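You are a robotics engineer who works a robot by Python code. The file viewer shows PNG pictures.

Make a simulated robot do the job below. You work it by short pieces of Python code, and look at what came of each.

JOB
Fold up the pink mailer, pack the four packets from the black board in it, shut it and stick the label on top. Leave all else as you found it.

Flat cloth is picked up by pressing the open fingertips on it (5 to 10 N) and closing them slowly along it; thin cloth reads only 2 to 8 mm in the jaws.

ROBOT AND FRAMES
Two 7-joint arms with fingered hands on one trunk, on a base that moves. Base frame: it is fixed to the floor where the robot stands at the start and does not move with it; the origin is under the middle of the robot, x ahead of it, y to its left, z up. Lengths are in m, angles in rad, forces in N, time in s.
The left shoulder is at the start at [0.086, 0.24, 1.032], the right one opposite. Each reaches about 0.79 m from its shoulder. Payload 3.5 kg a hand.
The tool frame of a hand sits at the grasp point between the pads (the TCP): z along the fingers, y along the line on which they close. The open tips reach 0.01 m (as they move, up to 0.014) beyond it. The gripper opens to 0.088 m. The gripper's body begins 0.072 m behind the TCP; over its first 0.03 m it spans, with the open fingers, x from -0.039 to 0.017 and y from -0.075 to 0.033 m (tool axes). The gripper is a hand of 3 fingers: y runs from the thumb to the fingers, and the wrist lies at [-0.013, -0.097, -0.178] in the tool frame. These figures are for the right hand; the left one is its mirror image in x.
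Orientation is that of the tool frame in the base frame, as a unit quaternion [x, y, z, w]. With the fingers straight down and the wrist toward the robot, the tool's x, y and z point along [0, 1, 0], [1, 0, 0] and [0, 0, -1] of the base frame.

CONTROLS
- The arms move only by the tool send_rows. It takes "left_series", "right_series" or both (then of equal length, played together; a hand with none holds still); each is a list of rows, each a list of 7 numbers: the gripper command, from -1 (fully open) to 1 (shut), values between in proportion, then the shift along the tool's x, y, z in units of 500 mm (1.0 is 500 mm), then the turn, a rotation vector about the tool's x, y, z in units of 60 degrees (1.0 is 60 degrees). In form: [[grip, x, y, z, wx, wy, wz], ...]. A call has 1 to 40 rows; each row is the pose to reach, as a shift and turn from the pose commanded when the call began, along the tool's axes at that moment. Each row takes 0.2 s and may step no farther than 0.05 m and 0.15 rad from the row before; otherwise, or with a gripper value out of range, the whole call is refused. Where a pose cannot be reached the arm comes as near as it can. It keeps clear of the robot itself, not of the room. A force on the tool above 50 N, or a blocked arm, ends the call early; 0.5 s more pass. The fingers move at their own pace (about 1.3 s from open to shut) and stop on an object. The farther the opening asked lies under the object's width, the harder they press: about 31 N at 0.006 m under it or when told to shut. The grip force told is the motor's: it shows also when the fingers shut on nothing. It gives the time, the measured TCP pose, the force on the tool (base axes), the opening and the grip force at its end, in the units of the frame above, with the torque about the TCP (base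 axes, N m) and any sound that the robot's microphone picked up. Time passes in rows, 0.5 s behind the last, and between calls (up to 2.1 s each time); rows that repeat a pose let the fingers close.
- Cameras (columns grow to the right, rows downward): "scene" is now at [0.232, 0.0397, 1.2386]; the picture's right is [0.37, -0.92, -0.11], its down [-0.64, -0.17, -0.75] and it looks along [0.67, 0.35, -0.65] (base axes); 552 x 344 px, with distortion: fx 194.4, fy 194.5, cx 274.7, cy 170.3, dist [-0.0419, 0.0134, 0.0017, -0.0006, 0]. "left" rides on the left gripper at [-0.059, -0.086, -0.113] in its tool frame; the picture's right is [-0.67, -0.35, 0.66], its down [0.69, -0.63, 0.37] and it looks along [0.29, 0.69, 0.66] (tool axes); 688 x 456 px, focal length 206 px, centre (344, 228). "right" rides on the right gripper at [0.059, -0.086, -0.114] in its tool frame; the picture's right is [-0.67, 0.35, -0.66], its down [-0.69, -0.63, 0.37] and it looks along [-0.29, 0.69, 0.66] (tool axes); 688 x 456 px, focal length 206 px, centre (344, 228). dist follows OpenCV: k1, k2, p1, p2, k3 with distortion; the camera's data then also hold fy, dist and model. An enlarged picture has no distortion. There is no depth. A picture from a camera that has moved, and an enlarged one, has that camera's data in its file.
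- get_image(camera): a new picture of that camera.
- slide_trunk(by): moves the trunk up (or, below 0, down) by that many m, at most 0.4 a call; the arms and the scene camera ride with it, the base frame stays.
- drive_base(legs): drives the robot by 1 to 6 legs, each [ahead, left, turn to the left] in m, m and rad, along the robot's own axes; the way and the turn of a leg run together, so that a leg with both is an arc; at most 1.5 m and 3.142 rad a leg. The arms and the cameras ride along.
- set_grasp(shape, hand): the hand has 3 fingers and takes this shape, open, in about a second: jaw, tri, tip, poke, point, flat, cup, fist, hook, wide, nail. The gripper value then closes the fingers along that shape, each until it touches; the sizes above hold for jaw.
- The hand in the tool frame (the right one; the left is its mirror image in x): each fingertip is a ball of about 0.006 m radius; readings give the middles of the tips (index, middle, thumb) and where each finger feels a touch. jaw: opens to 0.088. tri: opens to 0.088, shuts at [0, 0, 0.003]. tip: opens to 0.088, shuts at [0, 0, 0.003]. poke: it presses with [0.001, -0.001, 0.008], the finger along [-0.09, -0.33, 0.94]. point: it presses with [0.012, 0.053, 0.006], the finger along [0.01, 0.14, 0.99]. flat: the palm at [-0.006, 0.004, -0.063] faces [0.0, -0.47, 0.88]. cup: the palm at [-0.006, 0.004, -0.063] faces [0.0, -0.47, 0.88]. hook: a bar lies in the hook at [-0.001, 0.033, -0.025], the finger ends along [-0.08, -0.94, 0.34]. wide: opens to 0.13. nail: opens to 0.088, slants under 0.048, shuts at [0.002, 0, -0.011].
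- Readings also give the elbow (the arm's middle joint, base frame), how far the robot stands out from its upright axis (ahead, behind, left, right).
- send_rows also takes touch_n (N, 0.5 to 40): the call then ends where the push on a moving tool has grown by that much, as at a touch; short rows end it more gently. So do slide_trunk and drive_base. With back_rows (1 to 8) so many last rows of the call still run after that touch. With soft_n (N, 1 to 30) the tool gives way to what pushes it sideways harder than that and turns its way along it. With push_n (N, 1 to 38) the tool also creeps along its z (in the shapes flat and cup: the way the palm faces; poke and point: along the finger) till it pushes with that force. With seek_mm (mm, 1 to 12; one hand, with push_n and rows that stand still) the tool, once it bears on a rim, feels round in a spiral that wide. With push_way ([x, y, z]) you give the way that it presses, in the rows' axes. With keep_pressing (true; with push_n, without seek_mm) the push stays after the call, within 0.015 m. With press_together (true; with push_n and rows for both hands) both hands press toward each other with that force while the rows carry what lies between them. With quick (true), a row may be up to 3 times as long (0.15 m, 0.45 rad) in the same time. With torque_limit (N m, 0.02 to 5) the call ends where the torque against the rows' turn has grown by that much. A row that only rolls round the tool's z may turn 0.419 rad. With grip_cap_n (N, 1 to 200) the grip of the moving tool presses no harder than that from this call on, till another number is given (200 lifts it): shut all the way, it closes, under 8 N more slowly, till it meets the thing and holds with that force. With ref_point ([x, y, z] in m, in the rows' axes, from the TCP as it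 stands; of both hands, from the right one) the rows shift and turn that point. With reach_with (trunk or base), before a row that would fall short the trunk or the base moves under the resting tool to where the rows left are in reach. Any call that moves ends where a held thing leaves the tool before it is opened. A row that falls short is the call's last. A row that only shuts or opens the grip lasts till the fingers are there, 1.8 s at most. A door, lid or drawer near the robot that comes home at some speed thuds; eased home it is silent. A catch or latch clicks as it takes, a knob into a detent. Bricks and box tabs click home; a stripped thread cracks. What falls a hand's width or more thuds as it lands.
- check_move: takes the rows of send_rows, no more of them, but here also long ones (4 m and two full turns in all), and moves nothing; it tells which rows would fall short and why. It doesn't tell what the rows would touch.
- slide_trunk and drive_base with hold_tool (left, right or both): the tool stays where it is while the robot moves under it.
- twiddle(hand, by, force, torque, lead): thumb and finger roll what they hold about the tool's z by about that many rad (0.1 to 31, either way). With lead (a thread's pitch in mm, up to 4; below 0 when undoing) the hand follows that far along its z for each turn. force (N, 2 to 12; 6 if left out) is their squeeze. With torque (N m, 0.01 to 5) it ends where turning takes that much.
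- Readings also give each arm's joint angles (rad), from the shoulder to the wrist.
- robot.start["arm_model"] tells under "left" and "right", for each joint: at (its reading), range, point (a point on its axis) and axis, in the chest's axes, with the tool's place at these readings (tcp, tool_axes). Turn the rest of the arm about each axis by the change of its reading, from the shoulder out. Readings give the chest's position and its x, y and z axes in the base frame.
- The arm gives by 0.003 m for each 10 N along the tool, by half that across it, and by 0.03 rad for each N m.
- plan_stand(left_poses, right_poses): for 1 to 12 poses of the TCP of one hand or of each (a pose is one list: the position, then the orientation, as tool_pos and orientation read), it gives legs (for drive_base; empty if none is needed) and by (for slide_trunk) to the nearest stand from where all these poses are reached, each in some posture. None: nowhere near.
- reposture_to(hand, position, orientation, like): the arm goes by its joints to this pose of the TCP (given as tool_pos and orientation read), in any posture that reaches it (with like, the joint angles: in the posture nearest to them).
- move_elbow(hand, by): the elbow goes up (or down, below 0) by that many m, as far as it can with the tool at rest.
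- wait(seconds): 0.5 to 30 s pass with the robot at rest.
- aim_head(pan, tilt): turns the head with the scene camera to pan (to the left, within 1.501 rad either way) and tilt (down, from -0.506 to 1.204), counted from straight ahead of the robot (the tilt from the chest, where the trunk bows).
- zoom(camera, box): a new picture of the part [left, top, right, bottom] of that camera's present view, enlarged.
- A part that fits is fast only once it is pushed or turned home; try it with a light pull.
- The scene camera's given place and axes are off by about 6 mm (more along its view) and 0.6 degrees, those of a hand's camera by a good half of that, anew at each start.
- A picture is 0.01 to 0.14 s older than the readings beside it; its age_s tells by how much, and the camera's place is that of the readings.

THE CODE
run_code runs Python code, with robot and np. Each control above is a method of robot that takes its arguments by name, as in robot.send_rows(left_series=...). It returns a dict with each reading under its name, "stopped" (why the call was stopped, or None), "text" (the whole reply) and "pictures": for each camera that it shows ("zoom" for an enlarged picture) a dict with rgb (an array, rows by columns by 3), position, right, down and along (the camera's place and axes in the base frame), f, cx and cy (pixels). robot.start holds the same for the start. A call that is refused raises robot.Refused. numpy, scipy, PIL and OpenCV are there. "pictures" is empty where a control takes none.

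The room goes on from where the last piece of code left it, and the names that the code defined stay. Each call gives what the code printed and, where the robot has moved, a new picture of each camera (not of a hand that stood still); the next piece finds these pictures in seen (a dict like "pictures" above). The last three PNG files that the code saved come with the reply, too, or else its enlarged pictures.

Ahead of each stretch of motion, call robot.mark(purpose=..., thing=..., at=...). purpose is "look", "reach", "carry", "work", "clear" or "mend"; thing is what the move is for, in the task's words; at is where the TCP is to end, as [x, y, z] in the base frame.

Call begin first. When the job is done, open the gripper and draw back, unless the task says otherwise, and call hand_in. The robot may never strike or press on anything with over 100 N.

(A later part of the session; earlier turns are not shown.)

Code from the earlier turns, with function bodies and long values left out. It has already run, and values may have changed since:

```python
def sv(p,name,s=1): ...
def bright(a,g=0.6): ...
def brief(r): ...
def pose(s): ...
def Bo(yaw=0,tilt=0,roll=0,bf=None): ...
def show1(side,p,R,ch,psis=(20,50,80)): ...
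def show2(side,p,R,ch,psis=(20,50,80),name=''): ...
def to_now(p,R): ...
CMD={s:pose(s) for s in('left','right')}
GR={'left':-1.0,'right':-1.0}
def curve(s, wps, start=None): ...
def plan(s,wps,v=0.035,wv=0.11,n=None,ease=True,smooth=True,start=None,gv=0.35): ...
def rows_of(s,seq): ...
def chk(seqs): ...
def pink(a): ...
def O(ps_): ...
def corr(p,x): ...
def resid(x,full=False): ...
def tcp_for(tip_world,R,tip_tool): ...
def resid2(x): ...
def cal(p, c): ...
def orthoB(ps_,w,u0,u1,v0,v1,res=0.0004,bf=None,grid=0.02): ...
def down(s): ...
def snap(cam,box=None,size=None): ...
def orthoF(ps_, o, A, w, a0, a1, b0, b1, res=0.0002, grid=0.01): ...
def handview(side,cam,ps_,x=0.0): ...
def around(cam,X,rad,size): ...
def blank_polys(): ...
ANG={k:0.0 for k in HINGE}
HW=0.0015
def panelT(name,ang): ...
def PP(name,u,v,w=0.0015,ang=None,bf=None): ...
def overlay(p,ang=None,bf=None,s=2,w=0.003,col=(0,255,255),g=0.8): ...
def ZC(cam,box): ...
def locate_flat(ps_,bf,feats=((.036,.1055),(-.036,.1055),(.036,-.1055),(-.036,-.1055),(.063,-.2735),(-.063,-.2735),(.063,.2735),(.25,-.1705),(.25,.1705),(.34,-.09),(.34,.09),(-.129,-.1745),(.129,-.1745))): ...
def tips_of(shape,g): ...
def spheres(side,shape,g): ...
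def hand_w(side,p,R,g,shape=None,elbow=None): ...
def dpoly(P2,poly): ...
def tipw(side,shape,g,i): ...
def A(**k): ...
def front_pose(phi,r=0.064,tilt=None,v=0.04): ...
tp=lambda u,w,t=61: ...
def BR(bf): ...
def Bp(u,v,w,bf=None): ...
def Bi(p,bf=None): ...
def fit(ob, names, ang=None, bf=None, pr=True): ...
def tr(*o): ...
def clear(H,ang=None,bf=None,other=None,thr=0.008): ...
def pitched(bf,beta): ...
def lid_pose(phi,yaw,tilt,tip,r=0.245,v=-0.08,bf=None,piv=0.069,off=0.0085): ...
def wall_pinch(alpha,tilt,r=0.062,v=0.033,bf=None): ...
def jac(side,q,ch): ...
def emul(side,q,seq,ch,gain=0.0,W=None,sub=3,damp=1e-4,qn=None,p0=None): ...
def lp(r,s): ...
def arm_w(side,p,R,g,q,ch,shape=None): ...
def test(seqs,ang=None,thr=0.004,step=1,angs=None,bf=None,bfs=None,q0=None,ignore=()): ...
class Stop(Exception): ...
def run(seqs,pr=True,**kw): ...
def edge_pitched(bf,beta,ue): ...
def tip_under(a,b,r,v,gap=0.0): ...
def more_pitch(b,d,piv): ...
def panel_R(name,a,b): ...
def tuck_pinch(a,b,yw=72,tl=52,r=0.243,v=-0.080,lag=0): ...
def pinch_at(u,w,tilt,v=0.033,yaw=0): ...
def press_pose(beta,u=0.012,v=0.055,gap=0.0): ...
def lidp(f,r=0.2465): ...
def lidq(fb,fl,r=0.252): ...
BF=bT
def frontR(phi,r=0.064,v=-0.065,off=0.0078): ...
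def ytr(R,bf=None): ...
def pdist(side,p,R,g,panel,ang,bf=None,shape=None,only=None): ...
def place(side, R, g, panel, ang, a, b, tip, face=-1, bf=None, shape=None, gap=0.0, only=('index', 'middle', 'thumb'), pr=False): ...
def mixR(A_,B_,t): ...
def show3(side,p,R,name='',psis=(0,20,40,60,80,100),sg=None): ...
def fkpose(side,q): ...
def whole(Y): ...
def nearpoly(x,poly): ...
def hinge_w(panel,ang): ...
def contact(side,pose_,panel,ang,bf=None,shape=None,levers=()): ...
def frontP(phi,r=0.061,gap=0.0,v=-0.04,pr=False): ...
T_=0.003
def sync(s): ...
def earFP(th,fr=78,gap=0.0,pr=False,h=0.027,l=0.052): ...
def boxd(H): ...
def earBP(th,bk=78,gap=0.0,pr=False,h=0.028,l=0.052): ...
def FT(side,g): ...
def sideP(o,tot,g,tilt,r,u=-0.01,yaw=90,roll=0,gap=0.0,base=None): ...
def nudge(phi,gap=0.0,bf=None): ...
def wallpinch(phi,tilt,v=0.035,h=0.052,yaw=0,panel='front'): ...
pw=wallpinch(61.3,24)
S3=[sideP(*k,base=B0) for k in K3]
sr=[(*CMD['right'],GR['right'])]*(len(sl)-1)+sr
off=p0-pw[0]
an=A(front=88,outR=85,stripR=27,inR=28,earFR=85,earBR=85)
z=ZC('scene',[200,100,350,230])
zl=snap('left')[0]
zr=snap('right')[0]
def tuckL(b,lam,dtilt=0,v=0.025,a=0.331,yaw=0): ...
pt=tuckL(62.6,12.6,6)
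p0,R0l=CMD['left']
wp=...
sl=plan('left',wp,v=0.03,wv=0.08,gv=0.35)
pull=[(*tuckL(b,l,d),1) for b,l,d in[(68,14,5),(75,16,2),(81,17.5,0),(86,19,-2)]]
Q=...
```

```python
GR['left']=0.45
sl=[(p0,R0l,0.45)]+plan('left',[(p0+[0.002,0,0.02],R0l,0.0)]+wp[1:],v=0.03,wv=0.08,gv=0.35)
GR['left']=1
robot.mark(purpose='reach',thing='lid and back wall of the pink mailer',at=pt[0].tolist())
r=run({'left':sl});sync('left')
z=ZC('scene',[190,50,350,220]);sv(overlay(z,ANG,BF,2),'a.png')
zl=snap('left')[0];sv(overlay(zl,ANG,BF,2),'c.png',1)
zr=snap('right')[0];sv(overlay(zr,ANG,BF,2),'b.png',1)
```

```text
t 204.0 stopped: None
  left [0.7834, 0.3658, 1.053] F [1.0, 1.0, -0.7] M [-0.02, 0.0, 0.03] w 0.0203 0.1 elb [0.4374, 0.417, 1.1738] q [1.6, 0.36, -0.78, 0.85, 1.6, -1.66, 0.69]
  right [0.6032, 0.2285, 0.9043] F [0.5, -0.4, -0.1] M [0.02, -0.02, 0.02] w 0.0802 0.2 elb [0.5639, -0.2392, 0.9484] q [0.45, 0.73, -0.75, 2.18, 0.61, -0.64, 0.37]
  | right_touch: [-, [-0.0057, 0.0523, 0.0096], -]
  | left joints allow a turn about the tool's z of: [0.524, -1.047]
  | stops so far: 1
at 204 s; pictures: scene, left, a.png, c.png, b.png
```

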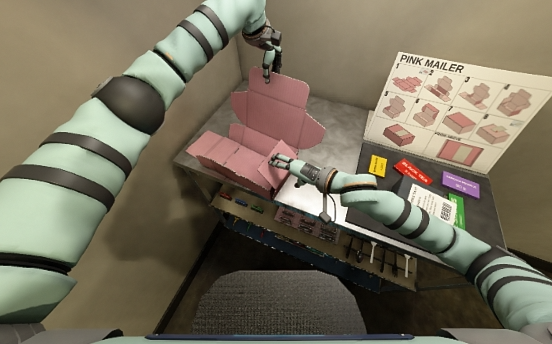

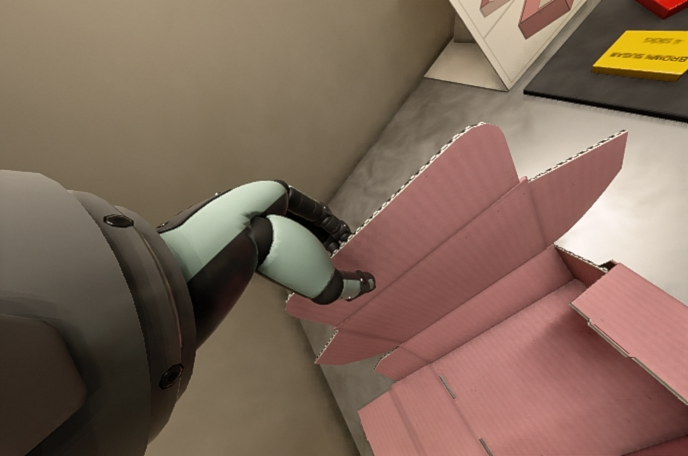

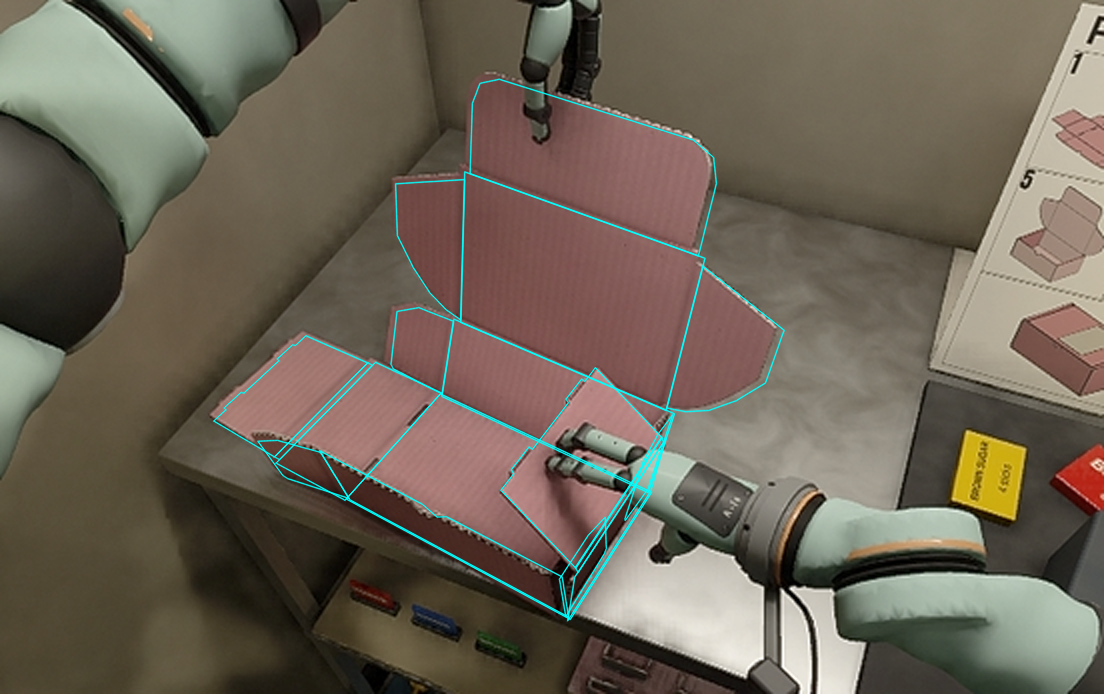

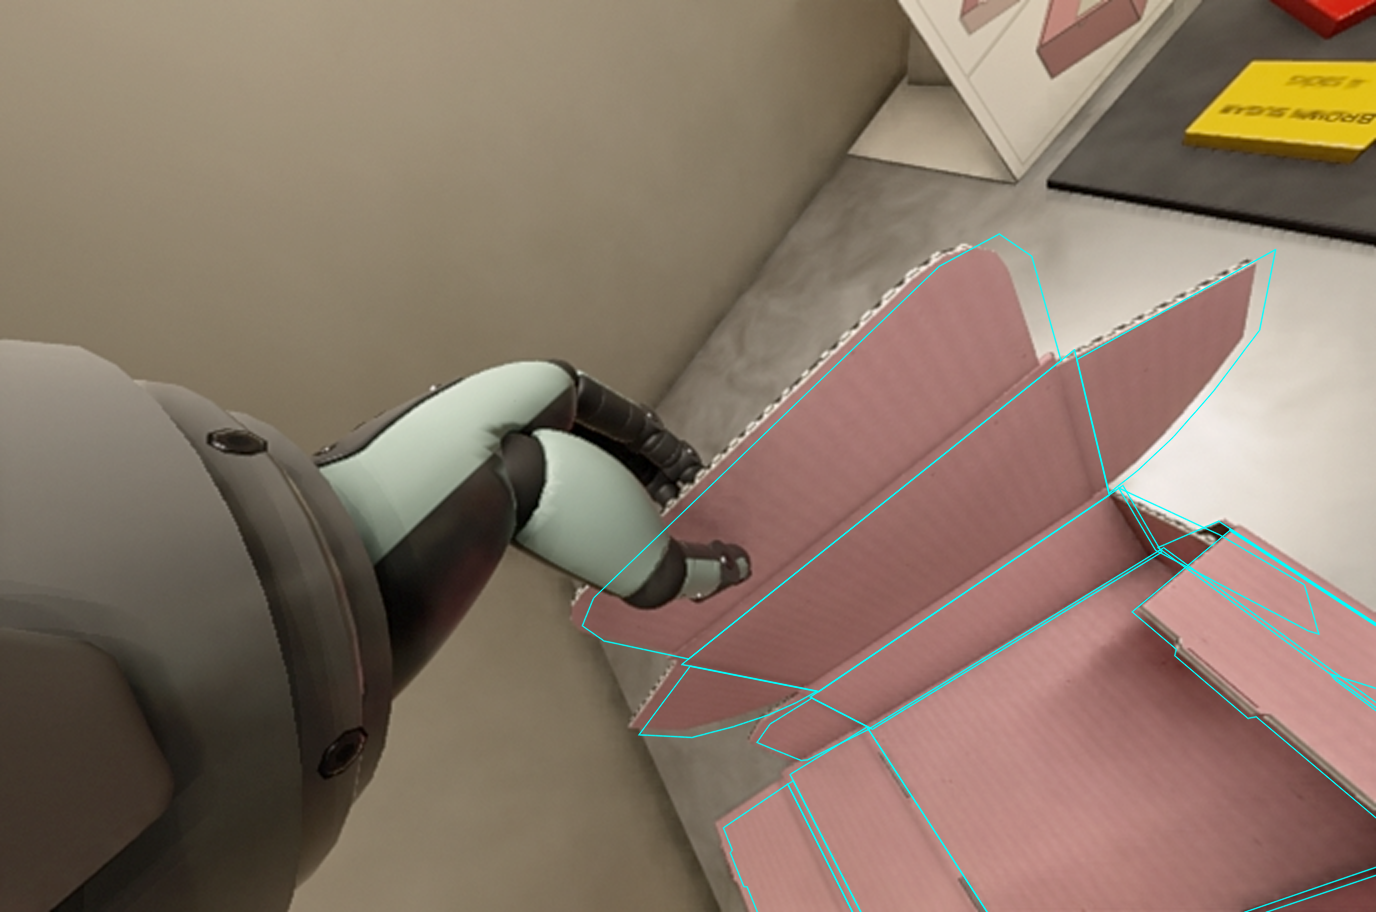

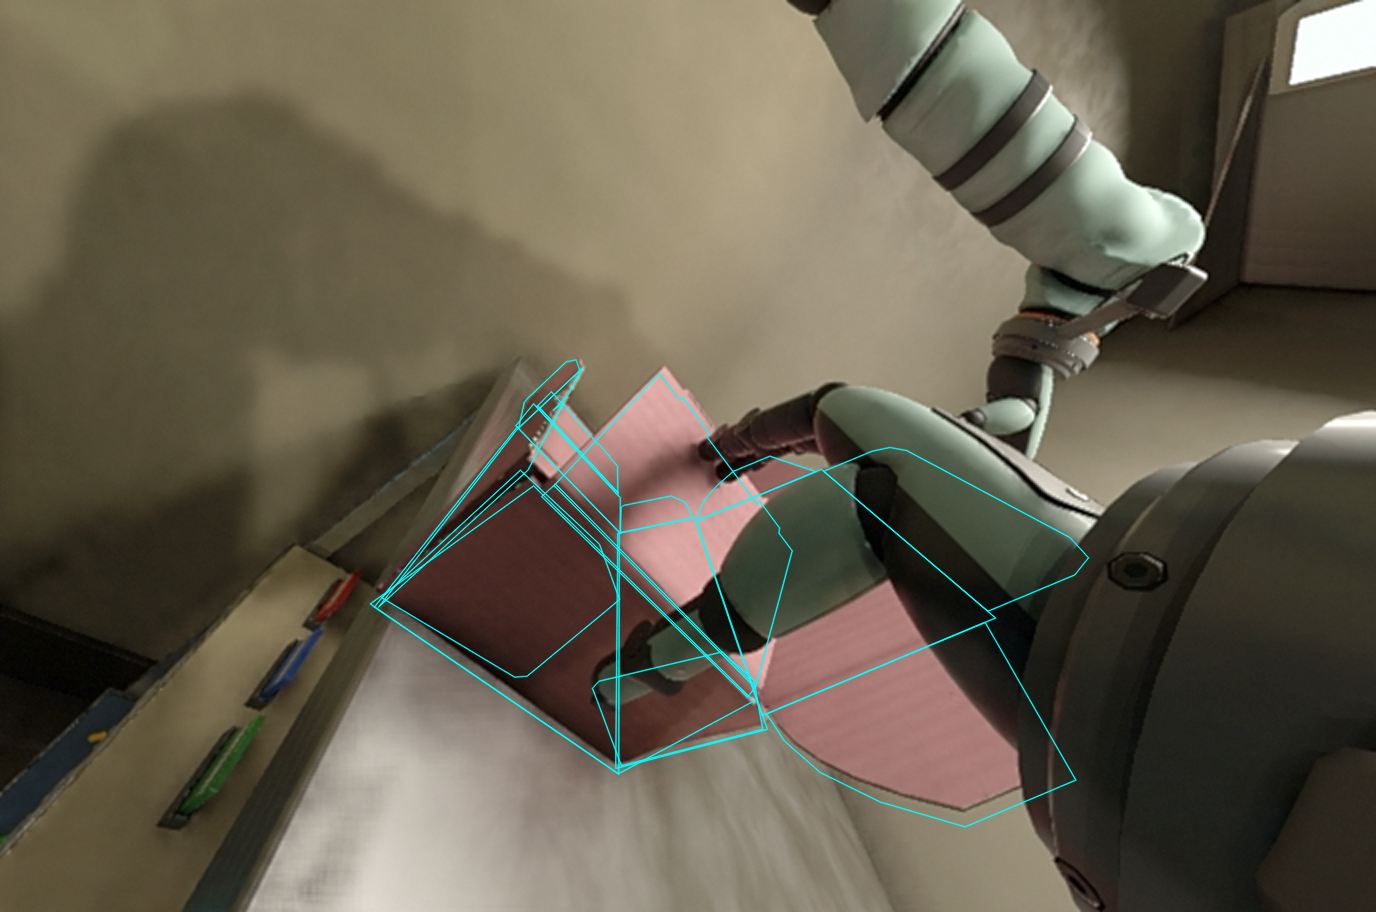

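```python
BF['c']=BF['c']+[0,0.003,0]
p0,R0l=CMD['left'];off=p0-tuckL(62.6,12.6,6)[0];print(off.round(4))
robot.mark(purpose='work',thing='lid and back wall of the pink mailer',at=(tuckL(77,16.5,0)[0]+off).tolist())
r=run({'left':[(p0,R0l,1)]},pr=False)
sl=plan('left',[(tuckL(b,l,d)[0]+off,tuckL(b,l,d)[1],1) for b,l,d in[(67,14,4),(72,15.5,2),(77,16.5,0)]],n=12)
r=run({'left':sl},push_n=2.5,push_way=down('left'),keep_pressing=True)
an=A(back=77,lid=16.5)
z=ZC('scene',[190,50,350,220]);sv(overlay(z,an,BF,2),'a.png')
zl=snap('left')[0];sv(overlay(zl,an,BF,2),'c.png',1)
zr=snap('right')[0];sv(overlay(zr,an,BF,2),'b.png',1)
```

```text
[ 0.001 -0.001  0.001]
t 208.4 stopped: None
  left [0.7055, 0.3686, 1.0614] F [0.8, 0.9, 5.9] M [-0.02, -0.05, -0.05] w 0.0002 30.5 elb [0.3592, 0.5077, 1.128] q [1.33, 0.69, -0.75, 1.62, 1.48, -1.62, 1.0]
  right [0.6022, 0.2273, 0.9022] F [0.1, -0.3, -0.7] M [0.04, 0.01, 0.0] w 0.0829 0.1 elb [0.5639, -0.2392, 0.9484] q [0.45, 0.73, -0.75, 2.17, 0.61, -0.63, 0.37]
  | left_still pressing with: 2.5
  | left_touch: [[-0.0045, 0.001, 0.0029], [0.0101, 0.0007, 0.0045], [-0.0001, -0.0019, 0.0015]]
  | right_touch: [-, [-0.0072, 0.0522, 0.0104], -]
  | left joints allow a turn about the tool's z of: [1.571, -2.094]
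  | stops so far: 1
at 208 s; pictures: scene, left, a.png, c.png, b.png
```

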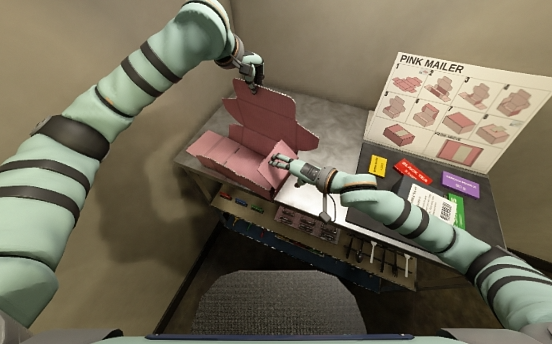

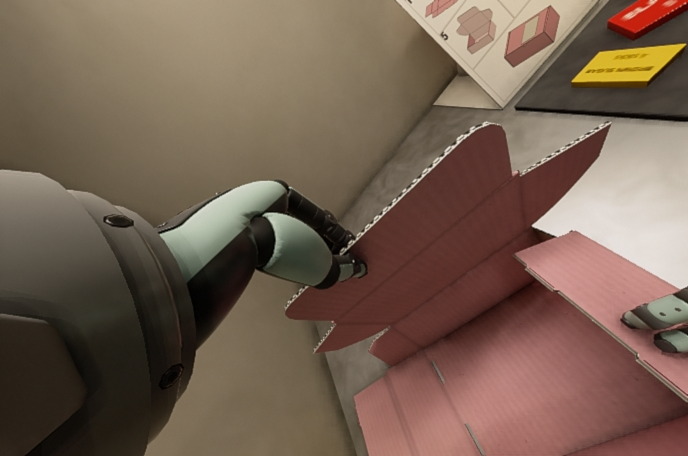

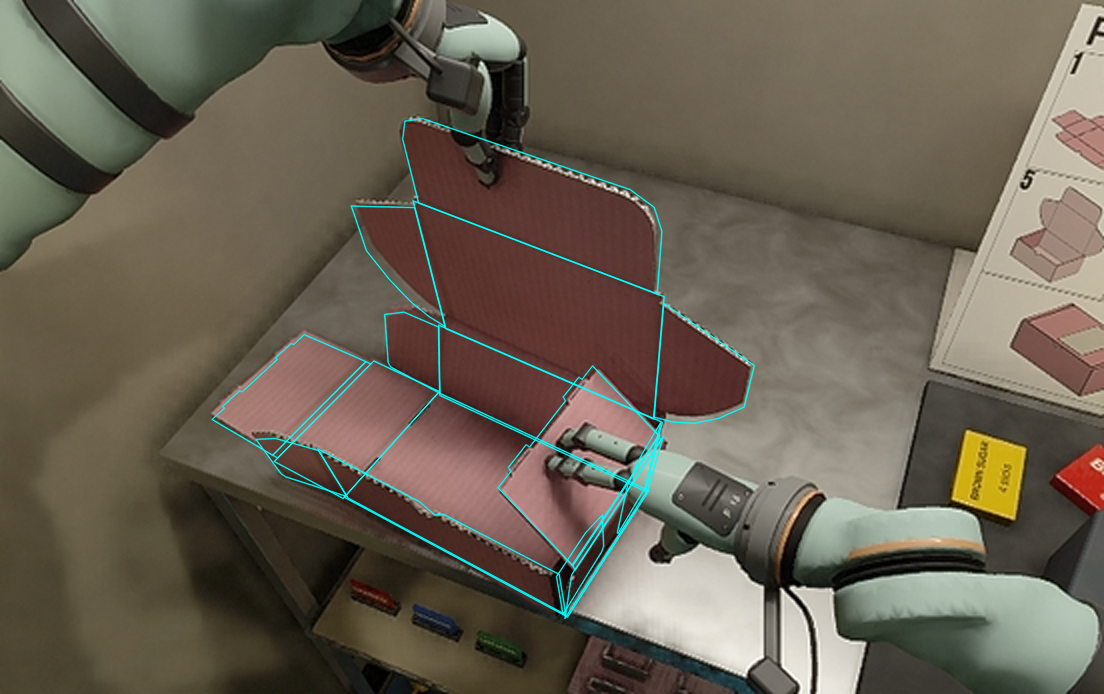

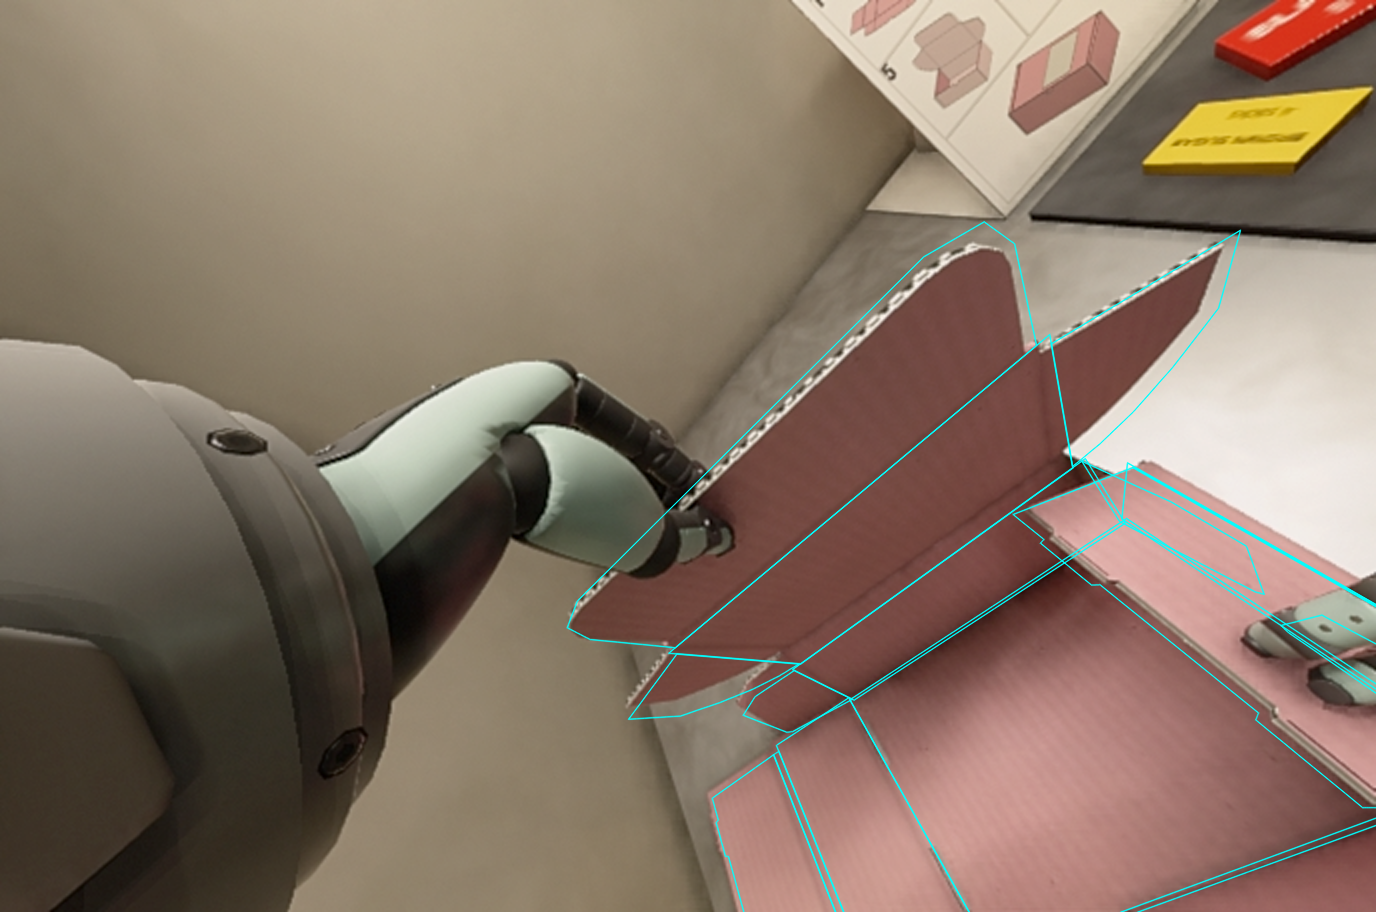

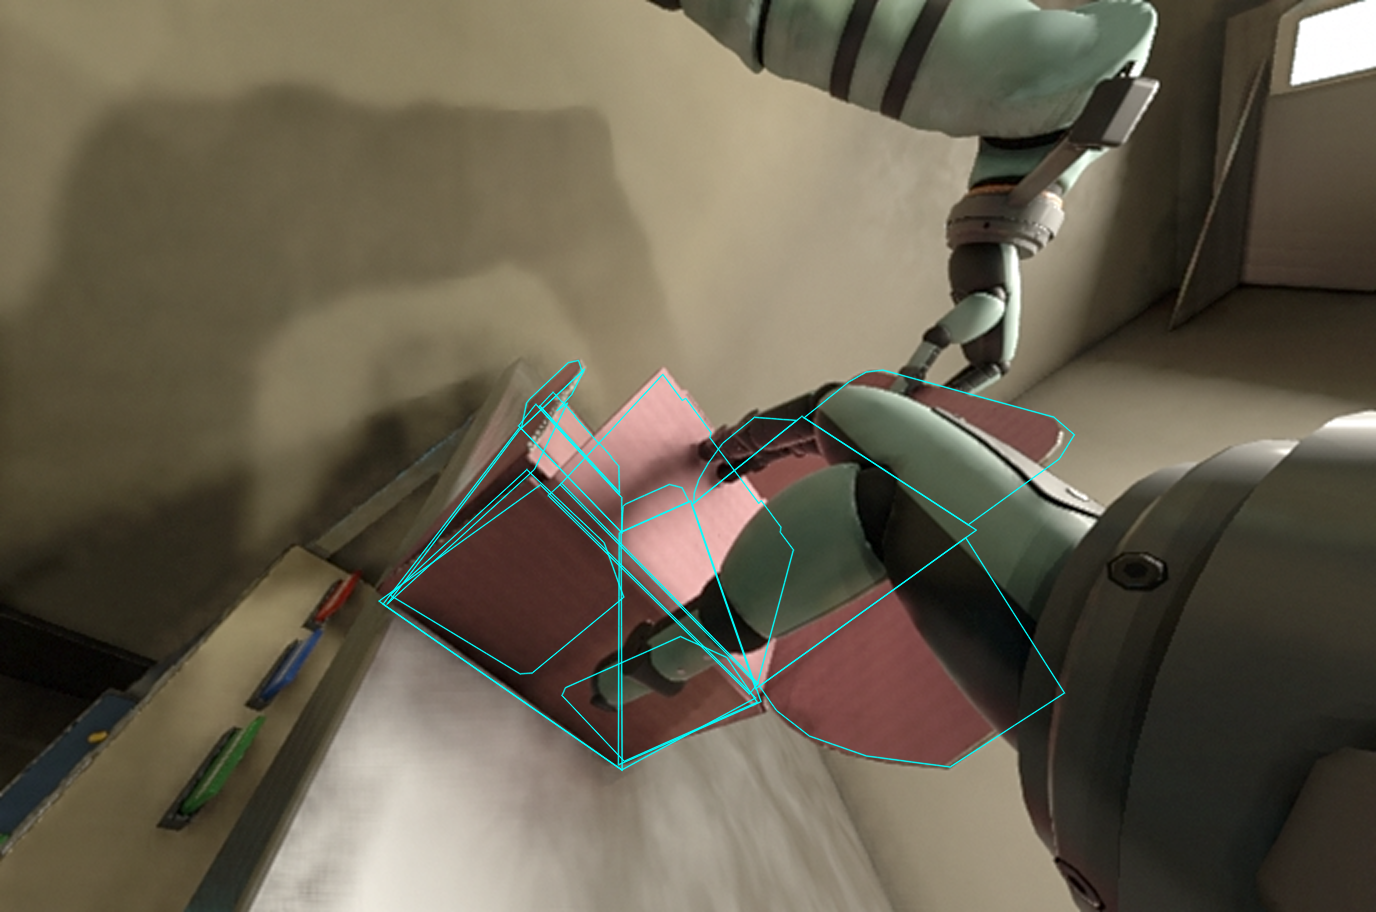

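```python
sv(bright(z['rgb'],0.75),'a.png',2);sv(bright(zl['rgb'],0.75),'c.png',2)
zr2=ZC('right',[300,270,460,410]);sv(bright(zr2['rgb'],0.7),'b.png',1.5)
```

```text
at 208 s; pictures: a.png, c.png, b.png
```

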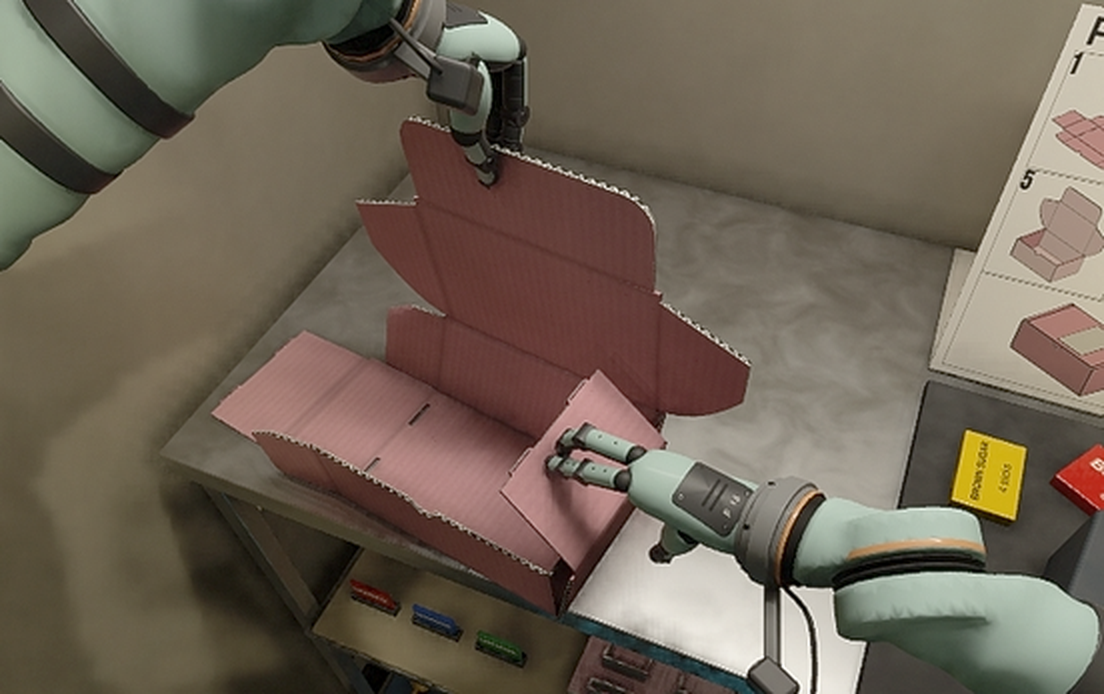

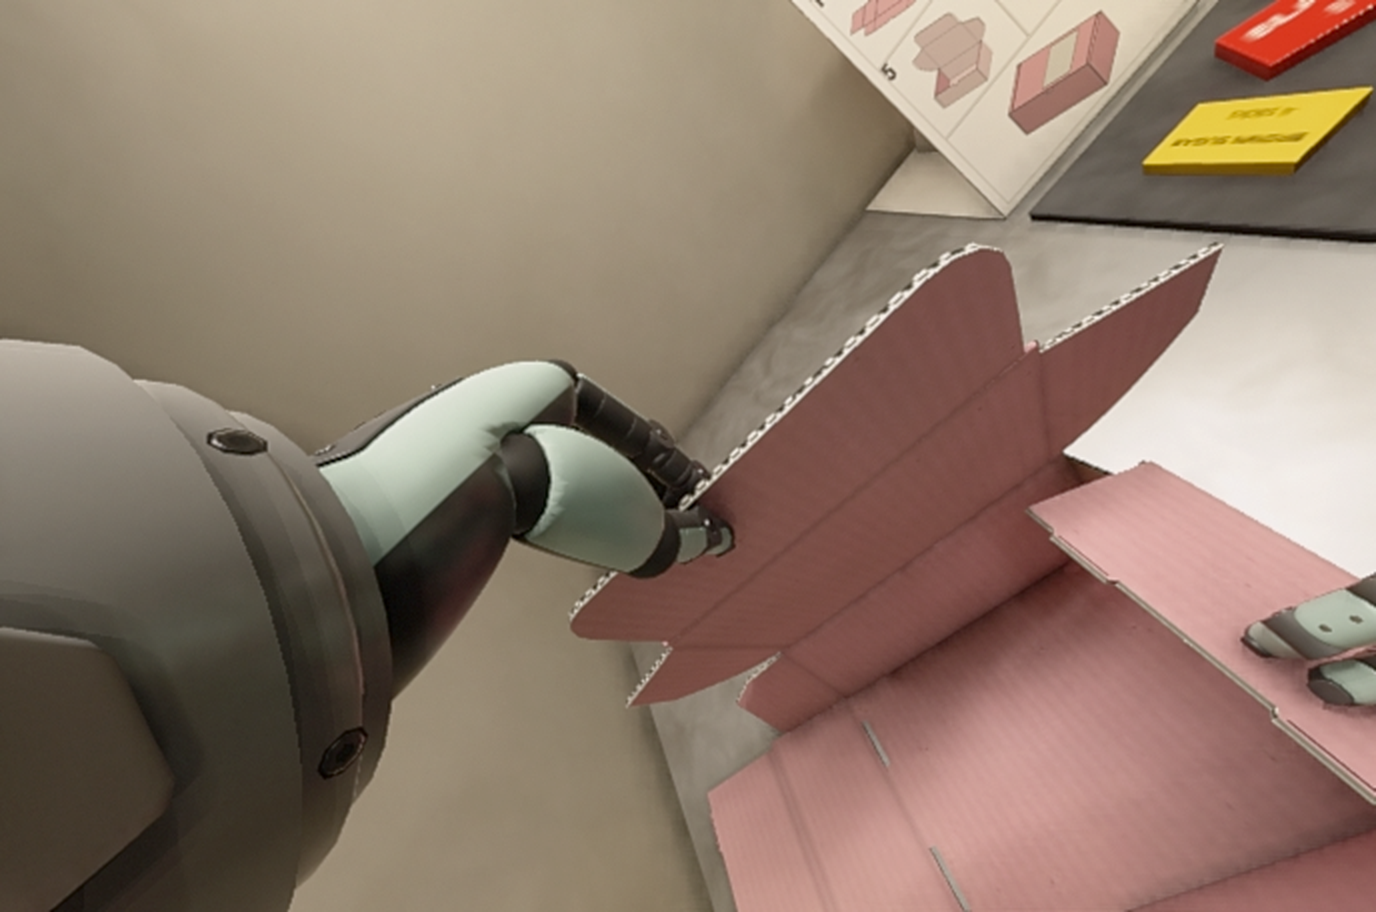

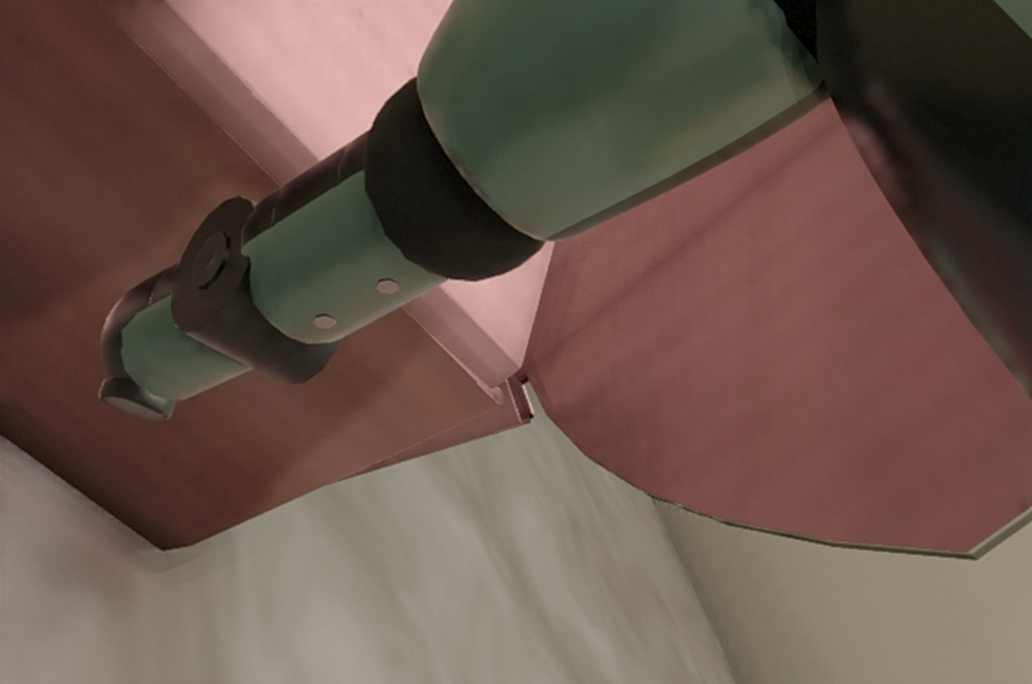

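```python
ob=[(z,2,'inL',0.0635,0.2735,T_,304,331),(z,2,'inL',-0.0635,0.2735,T_,211,414),(z,2,'front',-0.147,-0.1095,HW,553,572),(z,2,'inR',-0.0635,-0.2735,0,500,491),(z,2,'inR',0.0635,-0.2735,0,598,370),
(z,2,'dustR',0.25,-0.1705,HW,751,365),(z,2,'dustL',0.25,0.1705,HW,357,202),(z,2,'lid',0.28,-0.102,HW,661,294),(z,2,'earBL',0.129,0.1745,HW,390,311),(z,2,'lid',0.149,0.102,HW,444,316),
(zl,2,'inL',0.0635,0.2735,T_,708,793),(zl,2,'lid',0.149,-0.102,HW,1063,453),(zl,2,'lid',0.149,0.102,HW,779,654),(zl,2,'dustR',0.25,-0.1705,HW,1222,243),(zl,2,'dustL',0.25,0.1705,HW,627,706),(zl,2,'inR',0.0635,-0.2735,0,1029,510),(zl,2,'outR',0.0705,-0.191,0,1148,460),
(zr2,1.5,'outR',0.0705,-0.112,0,163,548),(zr2,1.5,'back',0.1465,-0.1095,HW,528,420),(zr2,1.5,'outR',0.0705,-0.191,0,497,402),(zr2,1.5,'dustR',0.205,-0.1705,HW,975,556)]
an,bf=fit(ob,['x','y','yaw','front','back','lid','outR','inR'],A(back=70,lid=27),BF)
BF.update(bf);ANG.update(an)
Xp=Bi(pose('left')[0]+pose('left')[1]@[0,0,0.003]);print('pinch',Xp.round(4),ytr(pose('left')[1]),'tuck crease',Bi(PP('lid',0.28,0.025,HW,ANG)).round(4))
```

```text
{'front': 88.3, 'back': 70.2, 'lid': 24.9, 'outR': 80.5, 'inR': 32.2} {'c': array([0.628, 0.352, 0.8  ]), 'yaw': np.float64(-3.3174)} res mm [ 0.2  0.6  1.2  0.5  1.   0.6  0.5  1.2  1.9  6.7  1.5  9.  10.   2.   0.8  0.6  0.2  1.4  4.3  1.1  3.2]
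pinch [0.076 0.021 0.258] [1.  3.9 0.6] tuck crease [0.083 0.025 0.207]
at 208 s; pictures: none, as the robot has not moved
```

```python
ANG['tuck']=3
sync('left');p0,R0l=CMD['left'];print(Bi(p0).round(4))
def chainL(b,lam,tk,tilt,dz=0.0,v=0.021,a=0.3315):
    X=PP('tuck',a,v,HW,A(back=b,lid=lam,tuck=tk))+[0,0,dz];R=Bo(1,tilt,0);return tcp_for(X,R,[0,0,0.003]),R,1
B0=A(back=79,lid=19,tuck=-3,earBR=90)
K4=[(86,62,-0.95,34,0.06,-0.02,86,-7),(90,70,-0.9,32,0.059,-0.02,86,-9)]
S4=[sideP(*k,base=B0) for k in K4]
sr=plan('right',[s for s,a in S4],n=8);sl=plan('left',[chainL(79,19,-3,-5,dz=-0.0018)],n=8)
print(Bi(sl[-1][0]).round(4))
Q=test({'right':sr,'left':sl},S4[-1][1],thr=0.01,ignore=('inR','tuck'))
robot.mark(purpose='work',thing='back wall and right inner wall of the pink mailer',at=sr[-1][0].tolist())
r=run({'left':sl,'right':sr})
an=S4[-1][1]
z=ZC('scene',[190,50,350,220]);sv(overlay(z,an,BF,2),'a.png')
zl=snap('left')[0];sv(overlay(zl,an,BF,2),'c.png',1)
zr2=ZC('right',[300,270,460,410]);sv(overlay(zr2,an,BF,1.5),'b.png',1)
```

```text
[0.076 0.021 0.258]
[0.061 0.021 0.262]
near: {}
  right n 8 end q [ 0.52  0.62 -0.79  2.11  0.59 -0.79  0.41] elbow [ 0.57 -0.2   0.94] limit margin 0.34 j 4 max dq 0.03 elb zmin 0.94
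  left n 8 end q [ 1.4   0.69 -0.79  1.55  1.68 -1.76  1.04] elbow [0.37 0.5  1.15] limit margin 0.89 j 4 max dq 0.03 elb zmin 1.13
t 210.4 stopped: None
  left [0.6903, 0.3695, 1.0647] F [-0.2, -1.3, 3.6] M [-0.02, -0.15, -0.07] w 0.0002 31.1 elb [0.3695, 0.5053, 1.1489] q [1.41, 0.69, -0.79, 1.55, 1.69, -1.77, 1.04]
  right [0.6011, 0.2535, 0.8904] F [-0.5, -0.6, 0.7] M [0.03, -0.02, -0.02] w 0.083 0.1 elb [0.5682, -0.2046, 0.9365] q [0.52, 0.62, -0.79, 2.11, 0.59, -0.77, 0.4]
  | left_touch: [[-0.0053, 0.001, 0.0036], [0.0112, 0.002, 0.0051], [0.0004, -0.0022, 0.0017]]
  | right_touch: [[0.006, 0.0475, 0.0084], -, -]
  | left joints allow a turn about the tool's z of: [1.571, -1.92]
  | right joints allow a turn about the tool's z of: [0.873, -0.698]
  | stops so far: 1
at 210 s; pictures: scene, right, left, a.png, c.png, b.png
```

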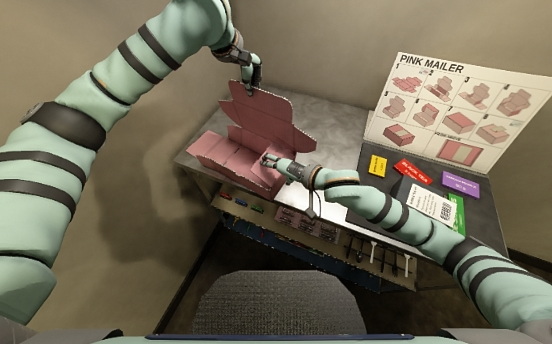

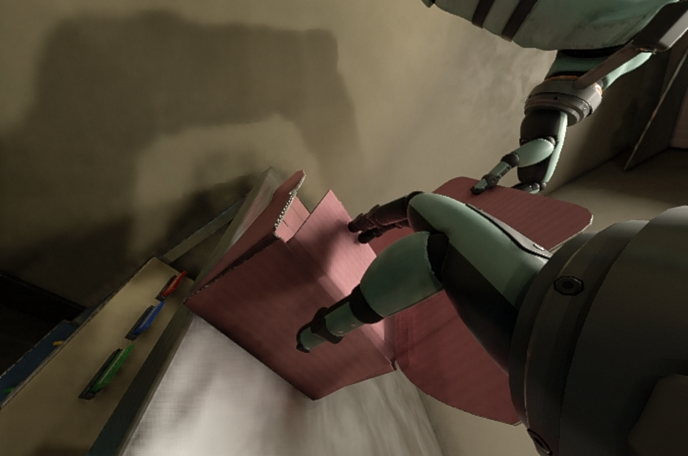

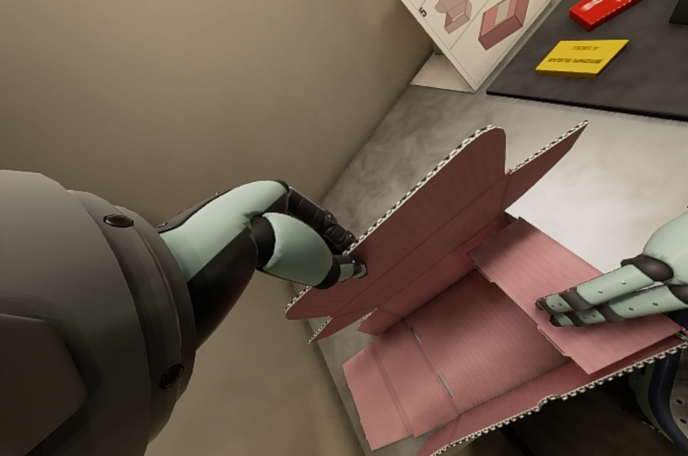

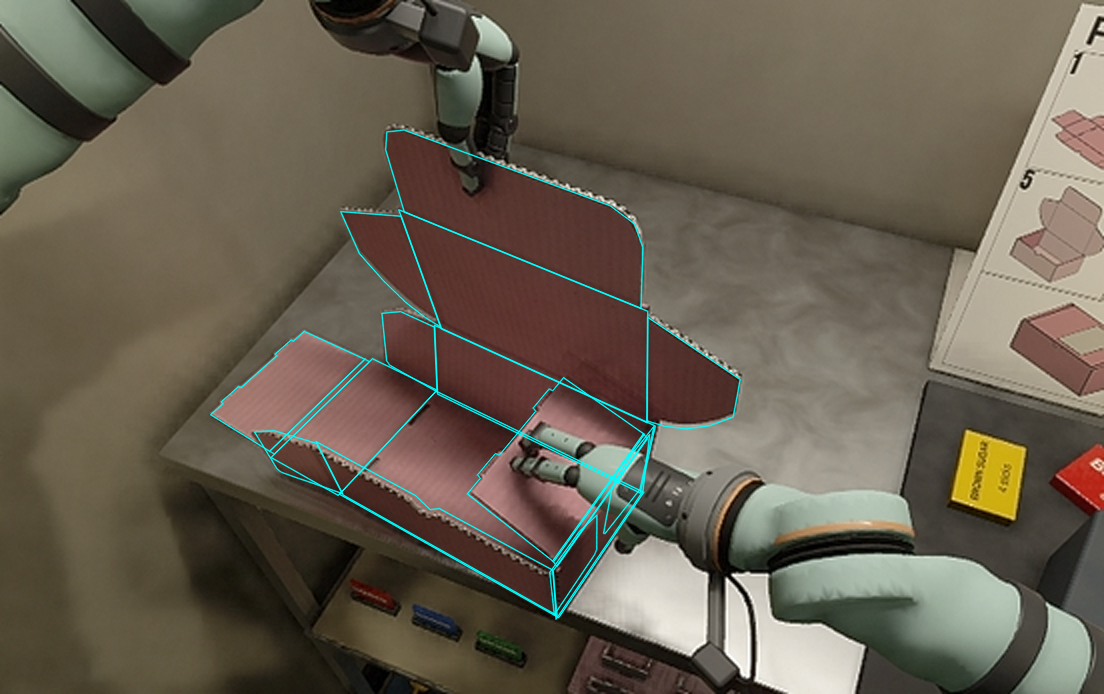

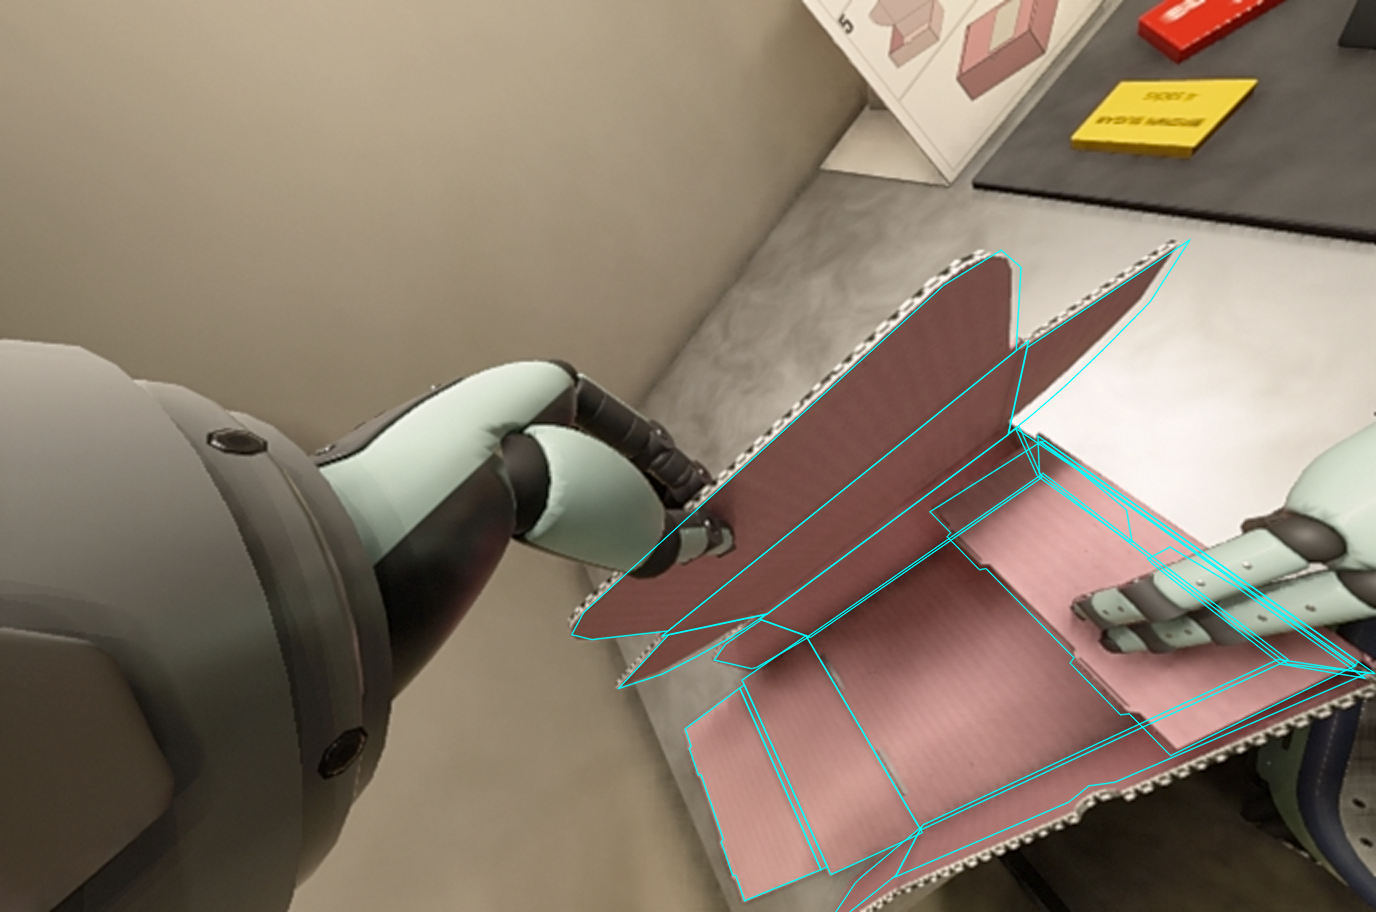

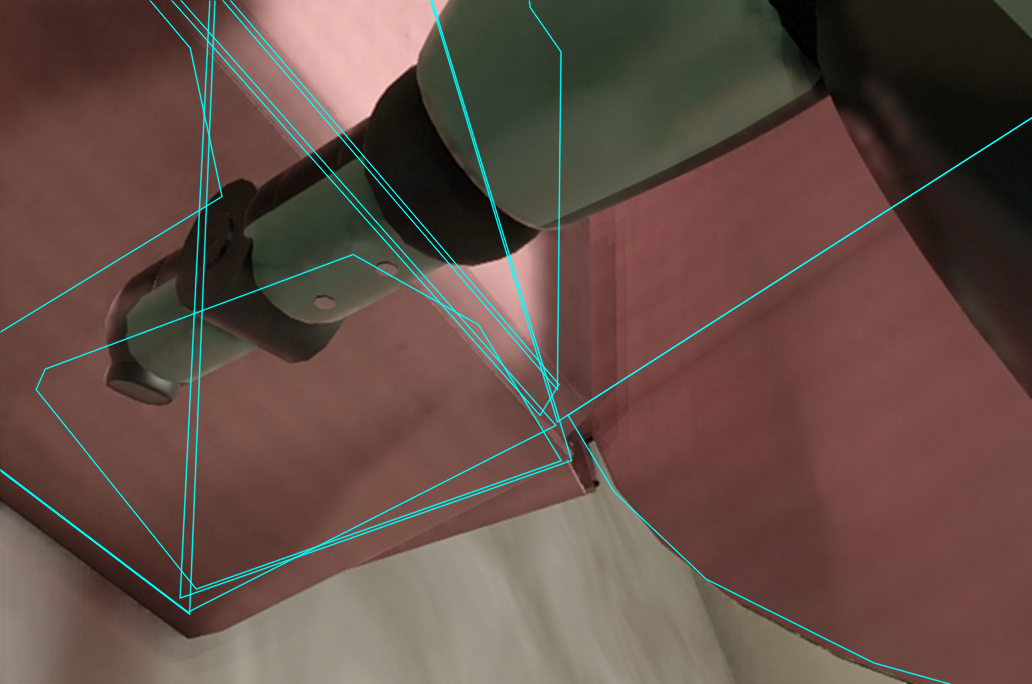

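```python
def rollP(side,tot,r,hT,u,yaw,roll,base,o=90,gapT=0.0,pr=False,bf=None):
    S='R' if side=='right' else 'L';sg=-1 if side=='right' else 1
    an=dict(base);an.update({'out'+S:o,'strip'+S:min(tot/2,90),'in'+S:tot-min(tot/2,90)})
    F=Bi(PP('in'+S,u,sg*(0.197+r),-0.006,an,bf),bf);T=Bi(PP('out'+S,u,sg*(0.112+hT),-0.006-gapT,an,bf),bf)
    d=F-T;sp=np.linalg.norm(d);tilt=np.degrees(np.arctan2(d[2],-sg*d[1]))
    g=float(np.clip(1-2*(sp-0.013)/0.083,-1,1));R=Bo(yaw,tilt,roll,bf)
    I,M,Th=tips_of('jaw',g);mid=np.array([0,((I[1]+M[1])/2+Th[1])/2,0.003])
    if pr: print(tot,'spacing',round(sp,4),'tilt',round(tilt,1),'g',round(g,2))
    return (tcp_for(Bp(*((F+T)/2),bf),R,mid),R,g),an
B1=A(back=87.5,lid=17,tuck=-4,earBR=90,earFR=90)
K5=[(90,79,-0.85,30,0.058,-0.02,87,-10),(90,90,-0.78,27,0.057,-0.02,87,-11)]
S5=[sideP(*k,base=B1) for k in K5]
K6=[(105,0.055,0.046,0.003),(120,0.053,0.043,0.001),(135,0.051,0.04,0),(150,0.049,0.038,0),(163,0.047,0.036,0),(174,0.046,0.035,0)]
S6=[rollP('right',t,r_,h,-0.02,88,-11,B1,gapT=gp,pr=True) for t,r_,h,gp in K6]
for s,a in S5+S6: print(Bi(s[0]).round(3),round(s[2],2),clear(hand_w('right',*s),a,thr=0.008))
Q=test({'right':[s for s,a in S5+S6],'left':[chainL(87.5,17,-4,-4,dz=-0.0018)]*8},angs=[a for s,a in S5+S6],thr=0.012,ignore=('inR','tuck','outR','ear','strip'))
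```

```text
105 spacing 0.0763 tilt 22.9 g -0.53
120 spacing 0.0661 tilt 16.7 g -0.28
135 spacing 0.0554 tilt 11.0 g -0.02
150 spacing 0.0445 tilt 5.0 g 0.24
163 spacing 0.0344 tilt 1.9 g 0.49
174 spacing 0.0258 tilt -1.4 g 0.69
[-0.021 -0.094  0.084] -0.85 {'index2-inR': 0, 'middle2-inR': 2}
[-0.021 -0.092  0.076] -0.78 {'index2-inR': 0, 'middle2-inR': 3}
[-0.021 -0.088  0.065] -0.53 {'thumb2-outR': 5, 'index2-inR': 0, 'middle2-inR': 2, 'thumb2-earFR': 7}
[-0.021 -0.089  0.057] -0.28 {'thumb2-outR': 2, 'index2-inR': 0, 'middle2-inR': 2, 'thumb2-earFR': 5}
[-0.021 -0.092  0.05 ] -0.02 {'thumb2-outR': 1, 'index2-inR': 0, 'middle2-inR': 2, 'thumb2-earFR': 4}
[-0.021 -0.097  0.044] 0.24 {'thumb1-outR': 8, 'thumb2-outR': 1, 'thumb1-stripR': 8, 'index2-inR': 0, 'middle2-inR': 1, 'thumb2-earFR': 3}
[-0.021 -0.102  0.041] 0.49 {'thumb1-outR': 7, 'thumb2-outR': 0, 'thumb1-stripR': 7, 'index2-inR': 0, 'middle2-inR': 1, 'thumb2-earFR': 3}
[-0.021 -0.106  0.039] 0.69 {'thumb1-outR': 6, 'thumb2-outR': 0, 'thumb1-stripR': 6, 'index2-inR': 0, 'middle2-inR': 0, 'thumb2-earFR': 3}
near: {}
  right n 8 end q [ 0.79  0.49 -0.92  1.94  0.97 -1.53  0.69] elbow [ 0.61 -0.12  0.96] limit margin 0.43 j 4 max dq 0.15 elb zmin 0.94
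  left n 8 end q [ 1.35  0.78 -0.78  1.72  1.7  -1.77  1.11] elbow [0.34 0.52 1.14] limit margin 0.79 j 4 max dq 0.0 elb zmin 1.14
at 210 s; pictures: none, as the robot has not moved
```

```python
sl=plan('left',[chainL(87.5,17,-4,-4,dz=-0.0018)],n=6);sr=plan('right',[s for s,a in S5],n=8)
r=run({'left':sl,'right':sr})
an=S5[-1][1]
z=ZC('scene',[190,50,350,220]);sv(overlay(z,an,BF,2),'a.png')
zl=snap('left')[0];sv(bright(zl['rgb'],0.75),'c.png',2)
zr2=ZC('right',[160,160,460,420]);sv(bright(zr2['rgb'],0.7),'b.png',1.8)
```

```text
t 212.5 stopped: None
  left [0.6598, 0.3718, 1.0617] F [-0.3, -0.3, 4.7] M [0.0, -0.24, -0.12] w 0.0002 31.0 elb [0.342, 0.5255, 1.1449] q [1.35, 0.78, -0.78, 1.72, 1.7, -1.76, 1.11]
  right [0.6026, 0.2603, 0.8763] F [0.6, 1.0, 1.7] M [0.04, 0.01, -0.03] w 0.0783 0.2 elb [0.5737, -0.1883, 0.9408] q [0.56, 0.6, -0.83, 2.07, 0.61, -0.87, 0.41]
  | left_touch: [[-0.0052, 0.001, 0.0031], [0.0107, 0.0019, 0.0061], [-0.0002, -0.0015, 0.0019]]
  | right_touch: [[0.0067, 0.0416, 0.0069], -, -]
  | left joints allow a turn about the tool's z of: [1.745, -1.92]
  | right joints allow a turn about the tool's z of: [1.047, -5.934]
  | stops so far: 1
at 212 s; pictures: scene, right, left, a.png, c.png, b.png
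```

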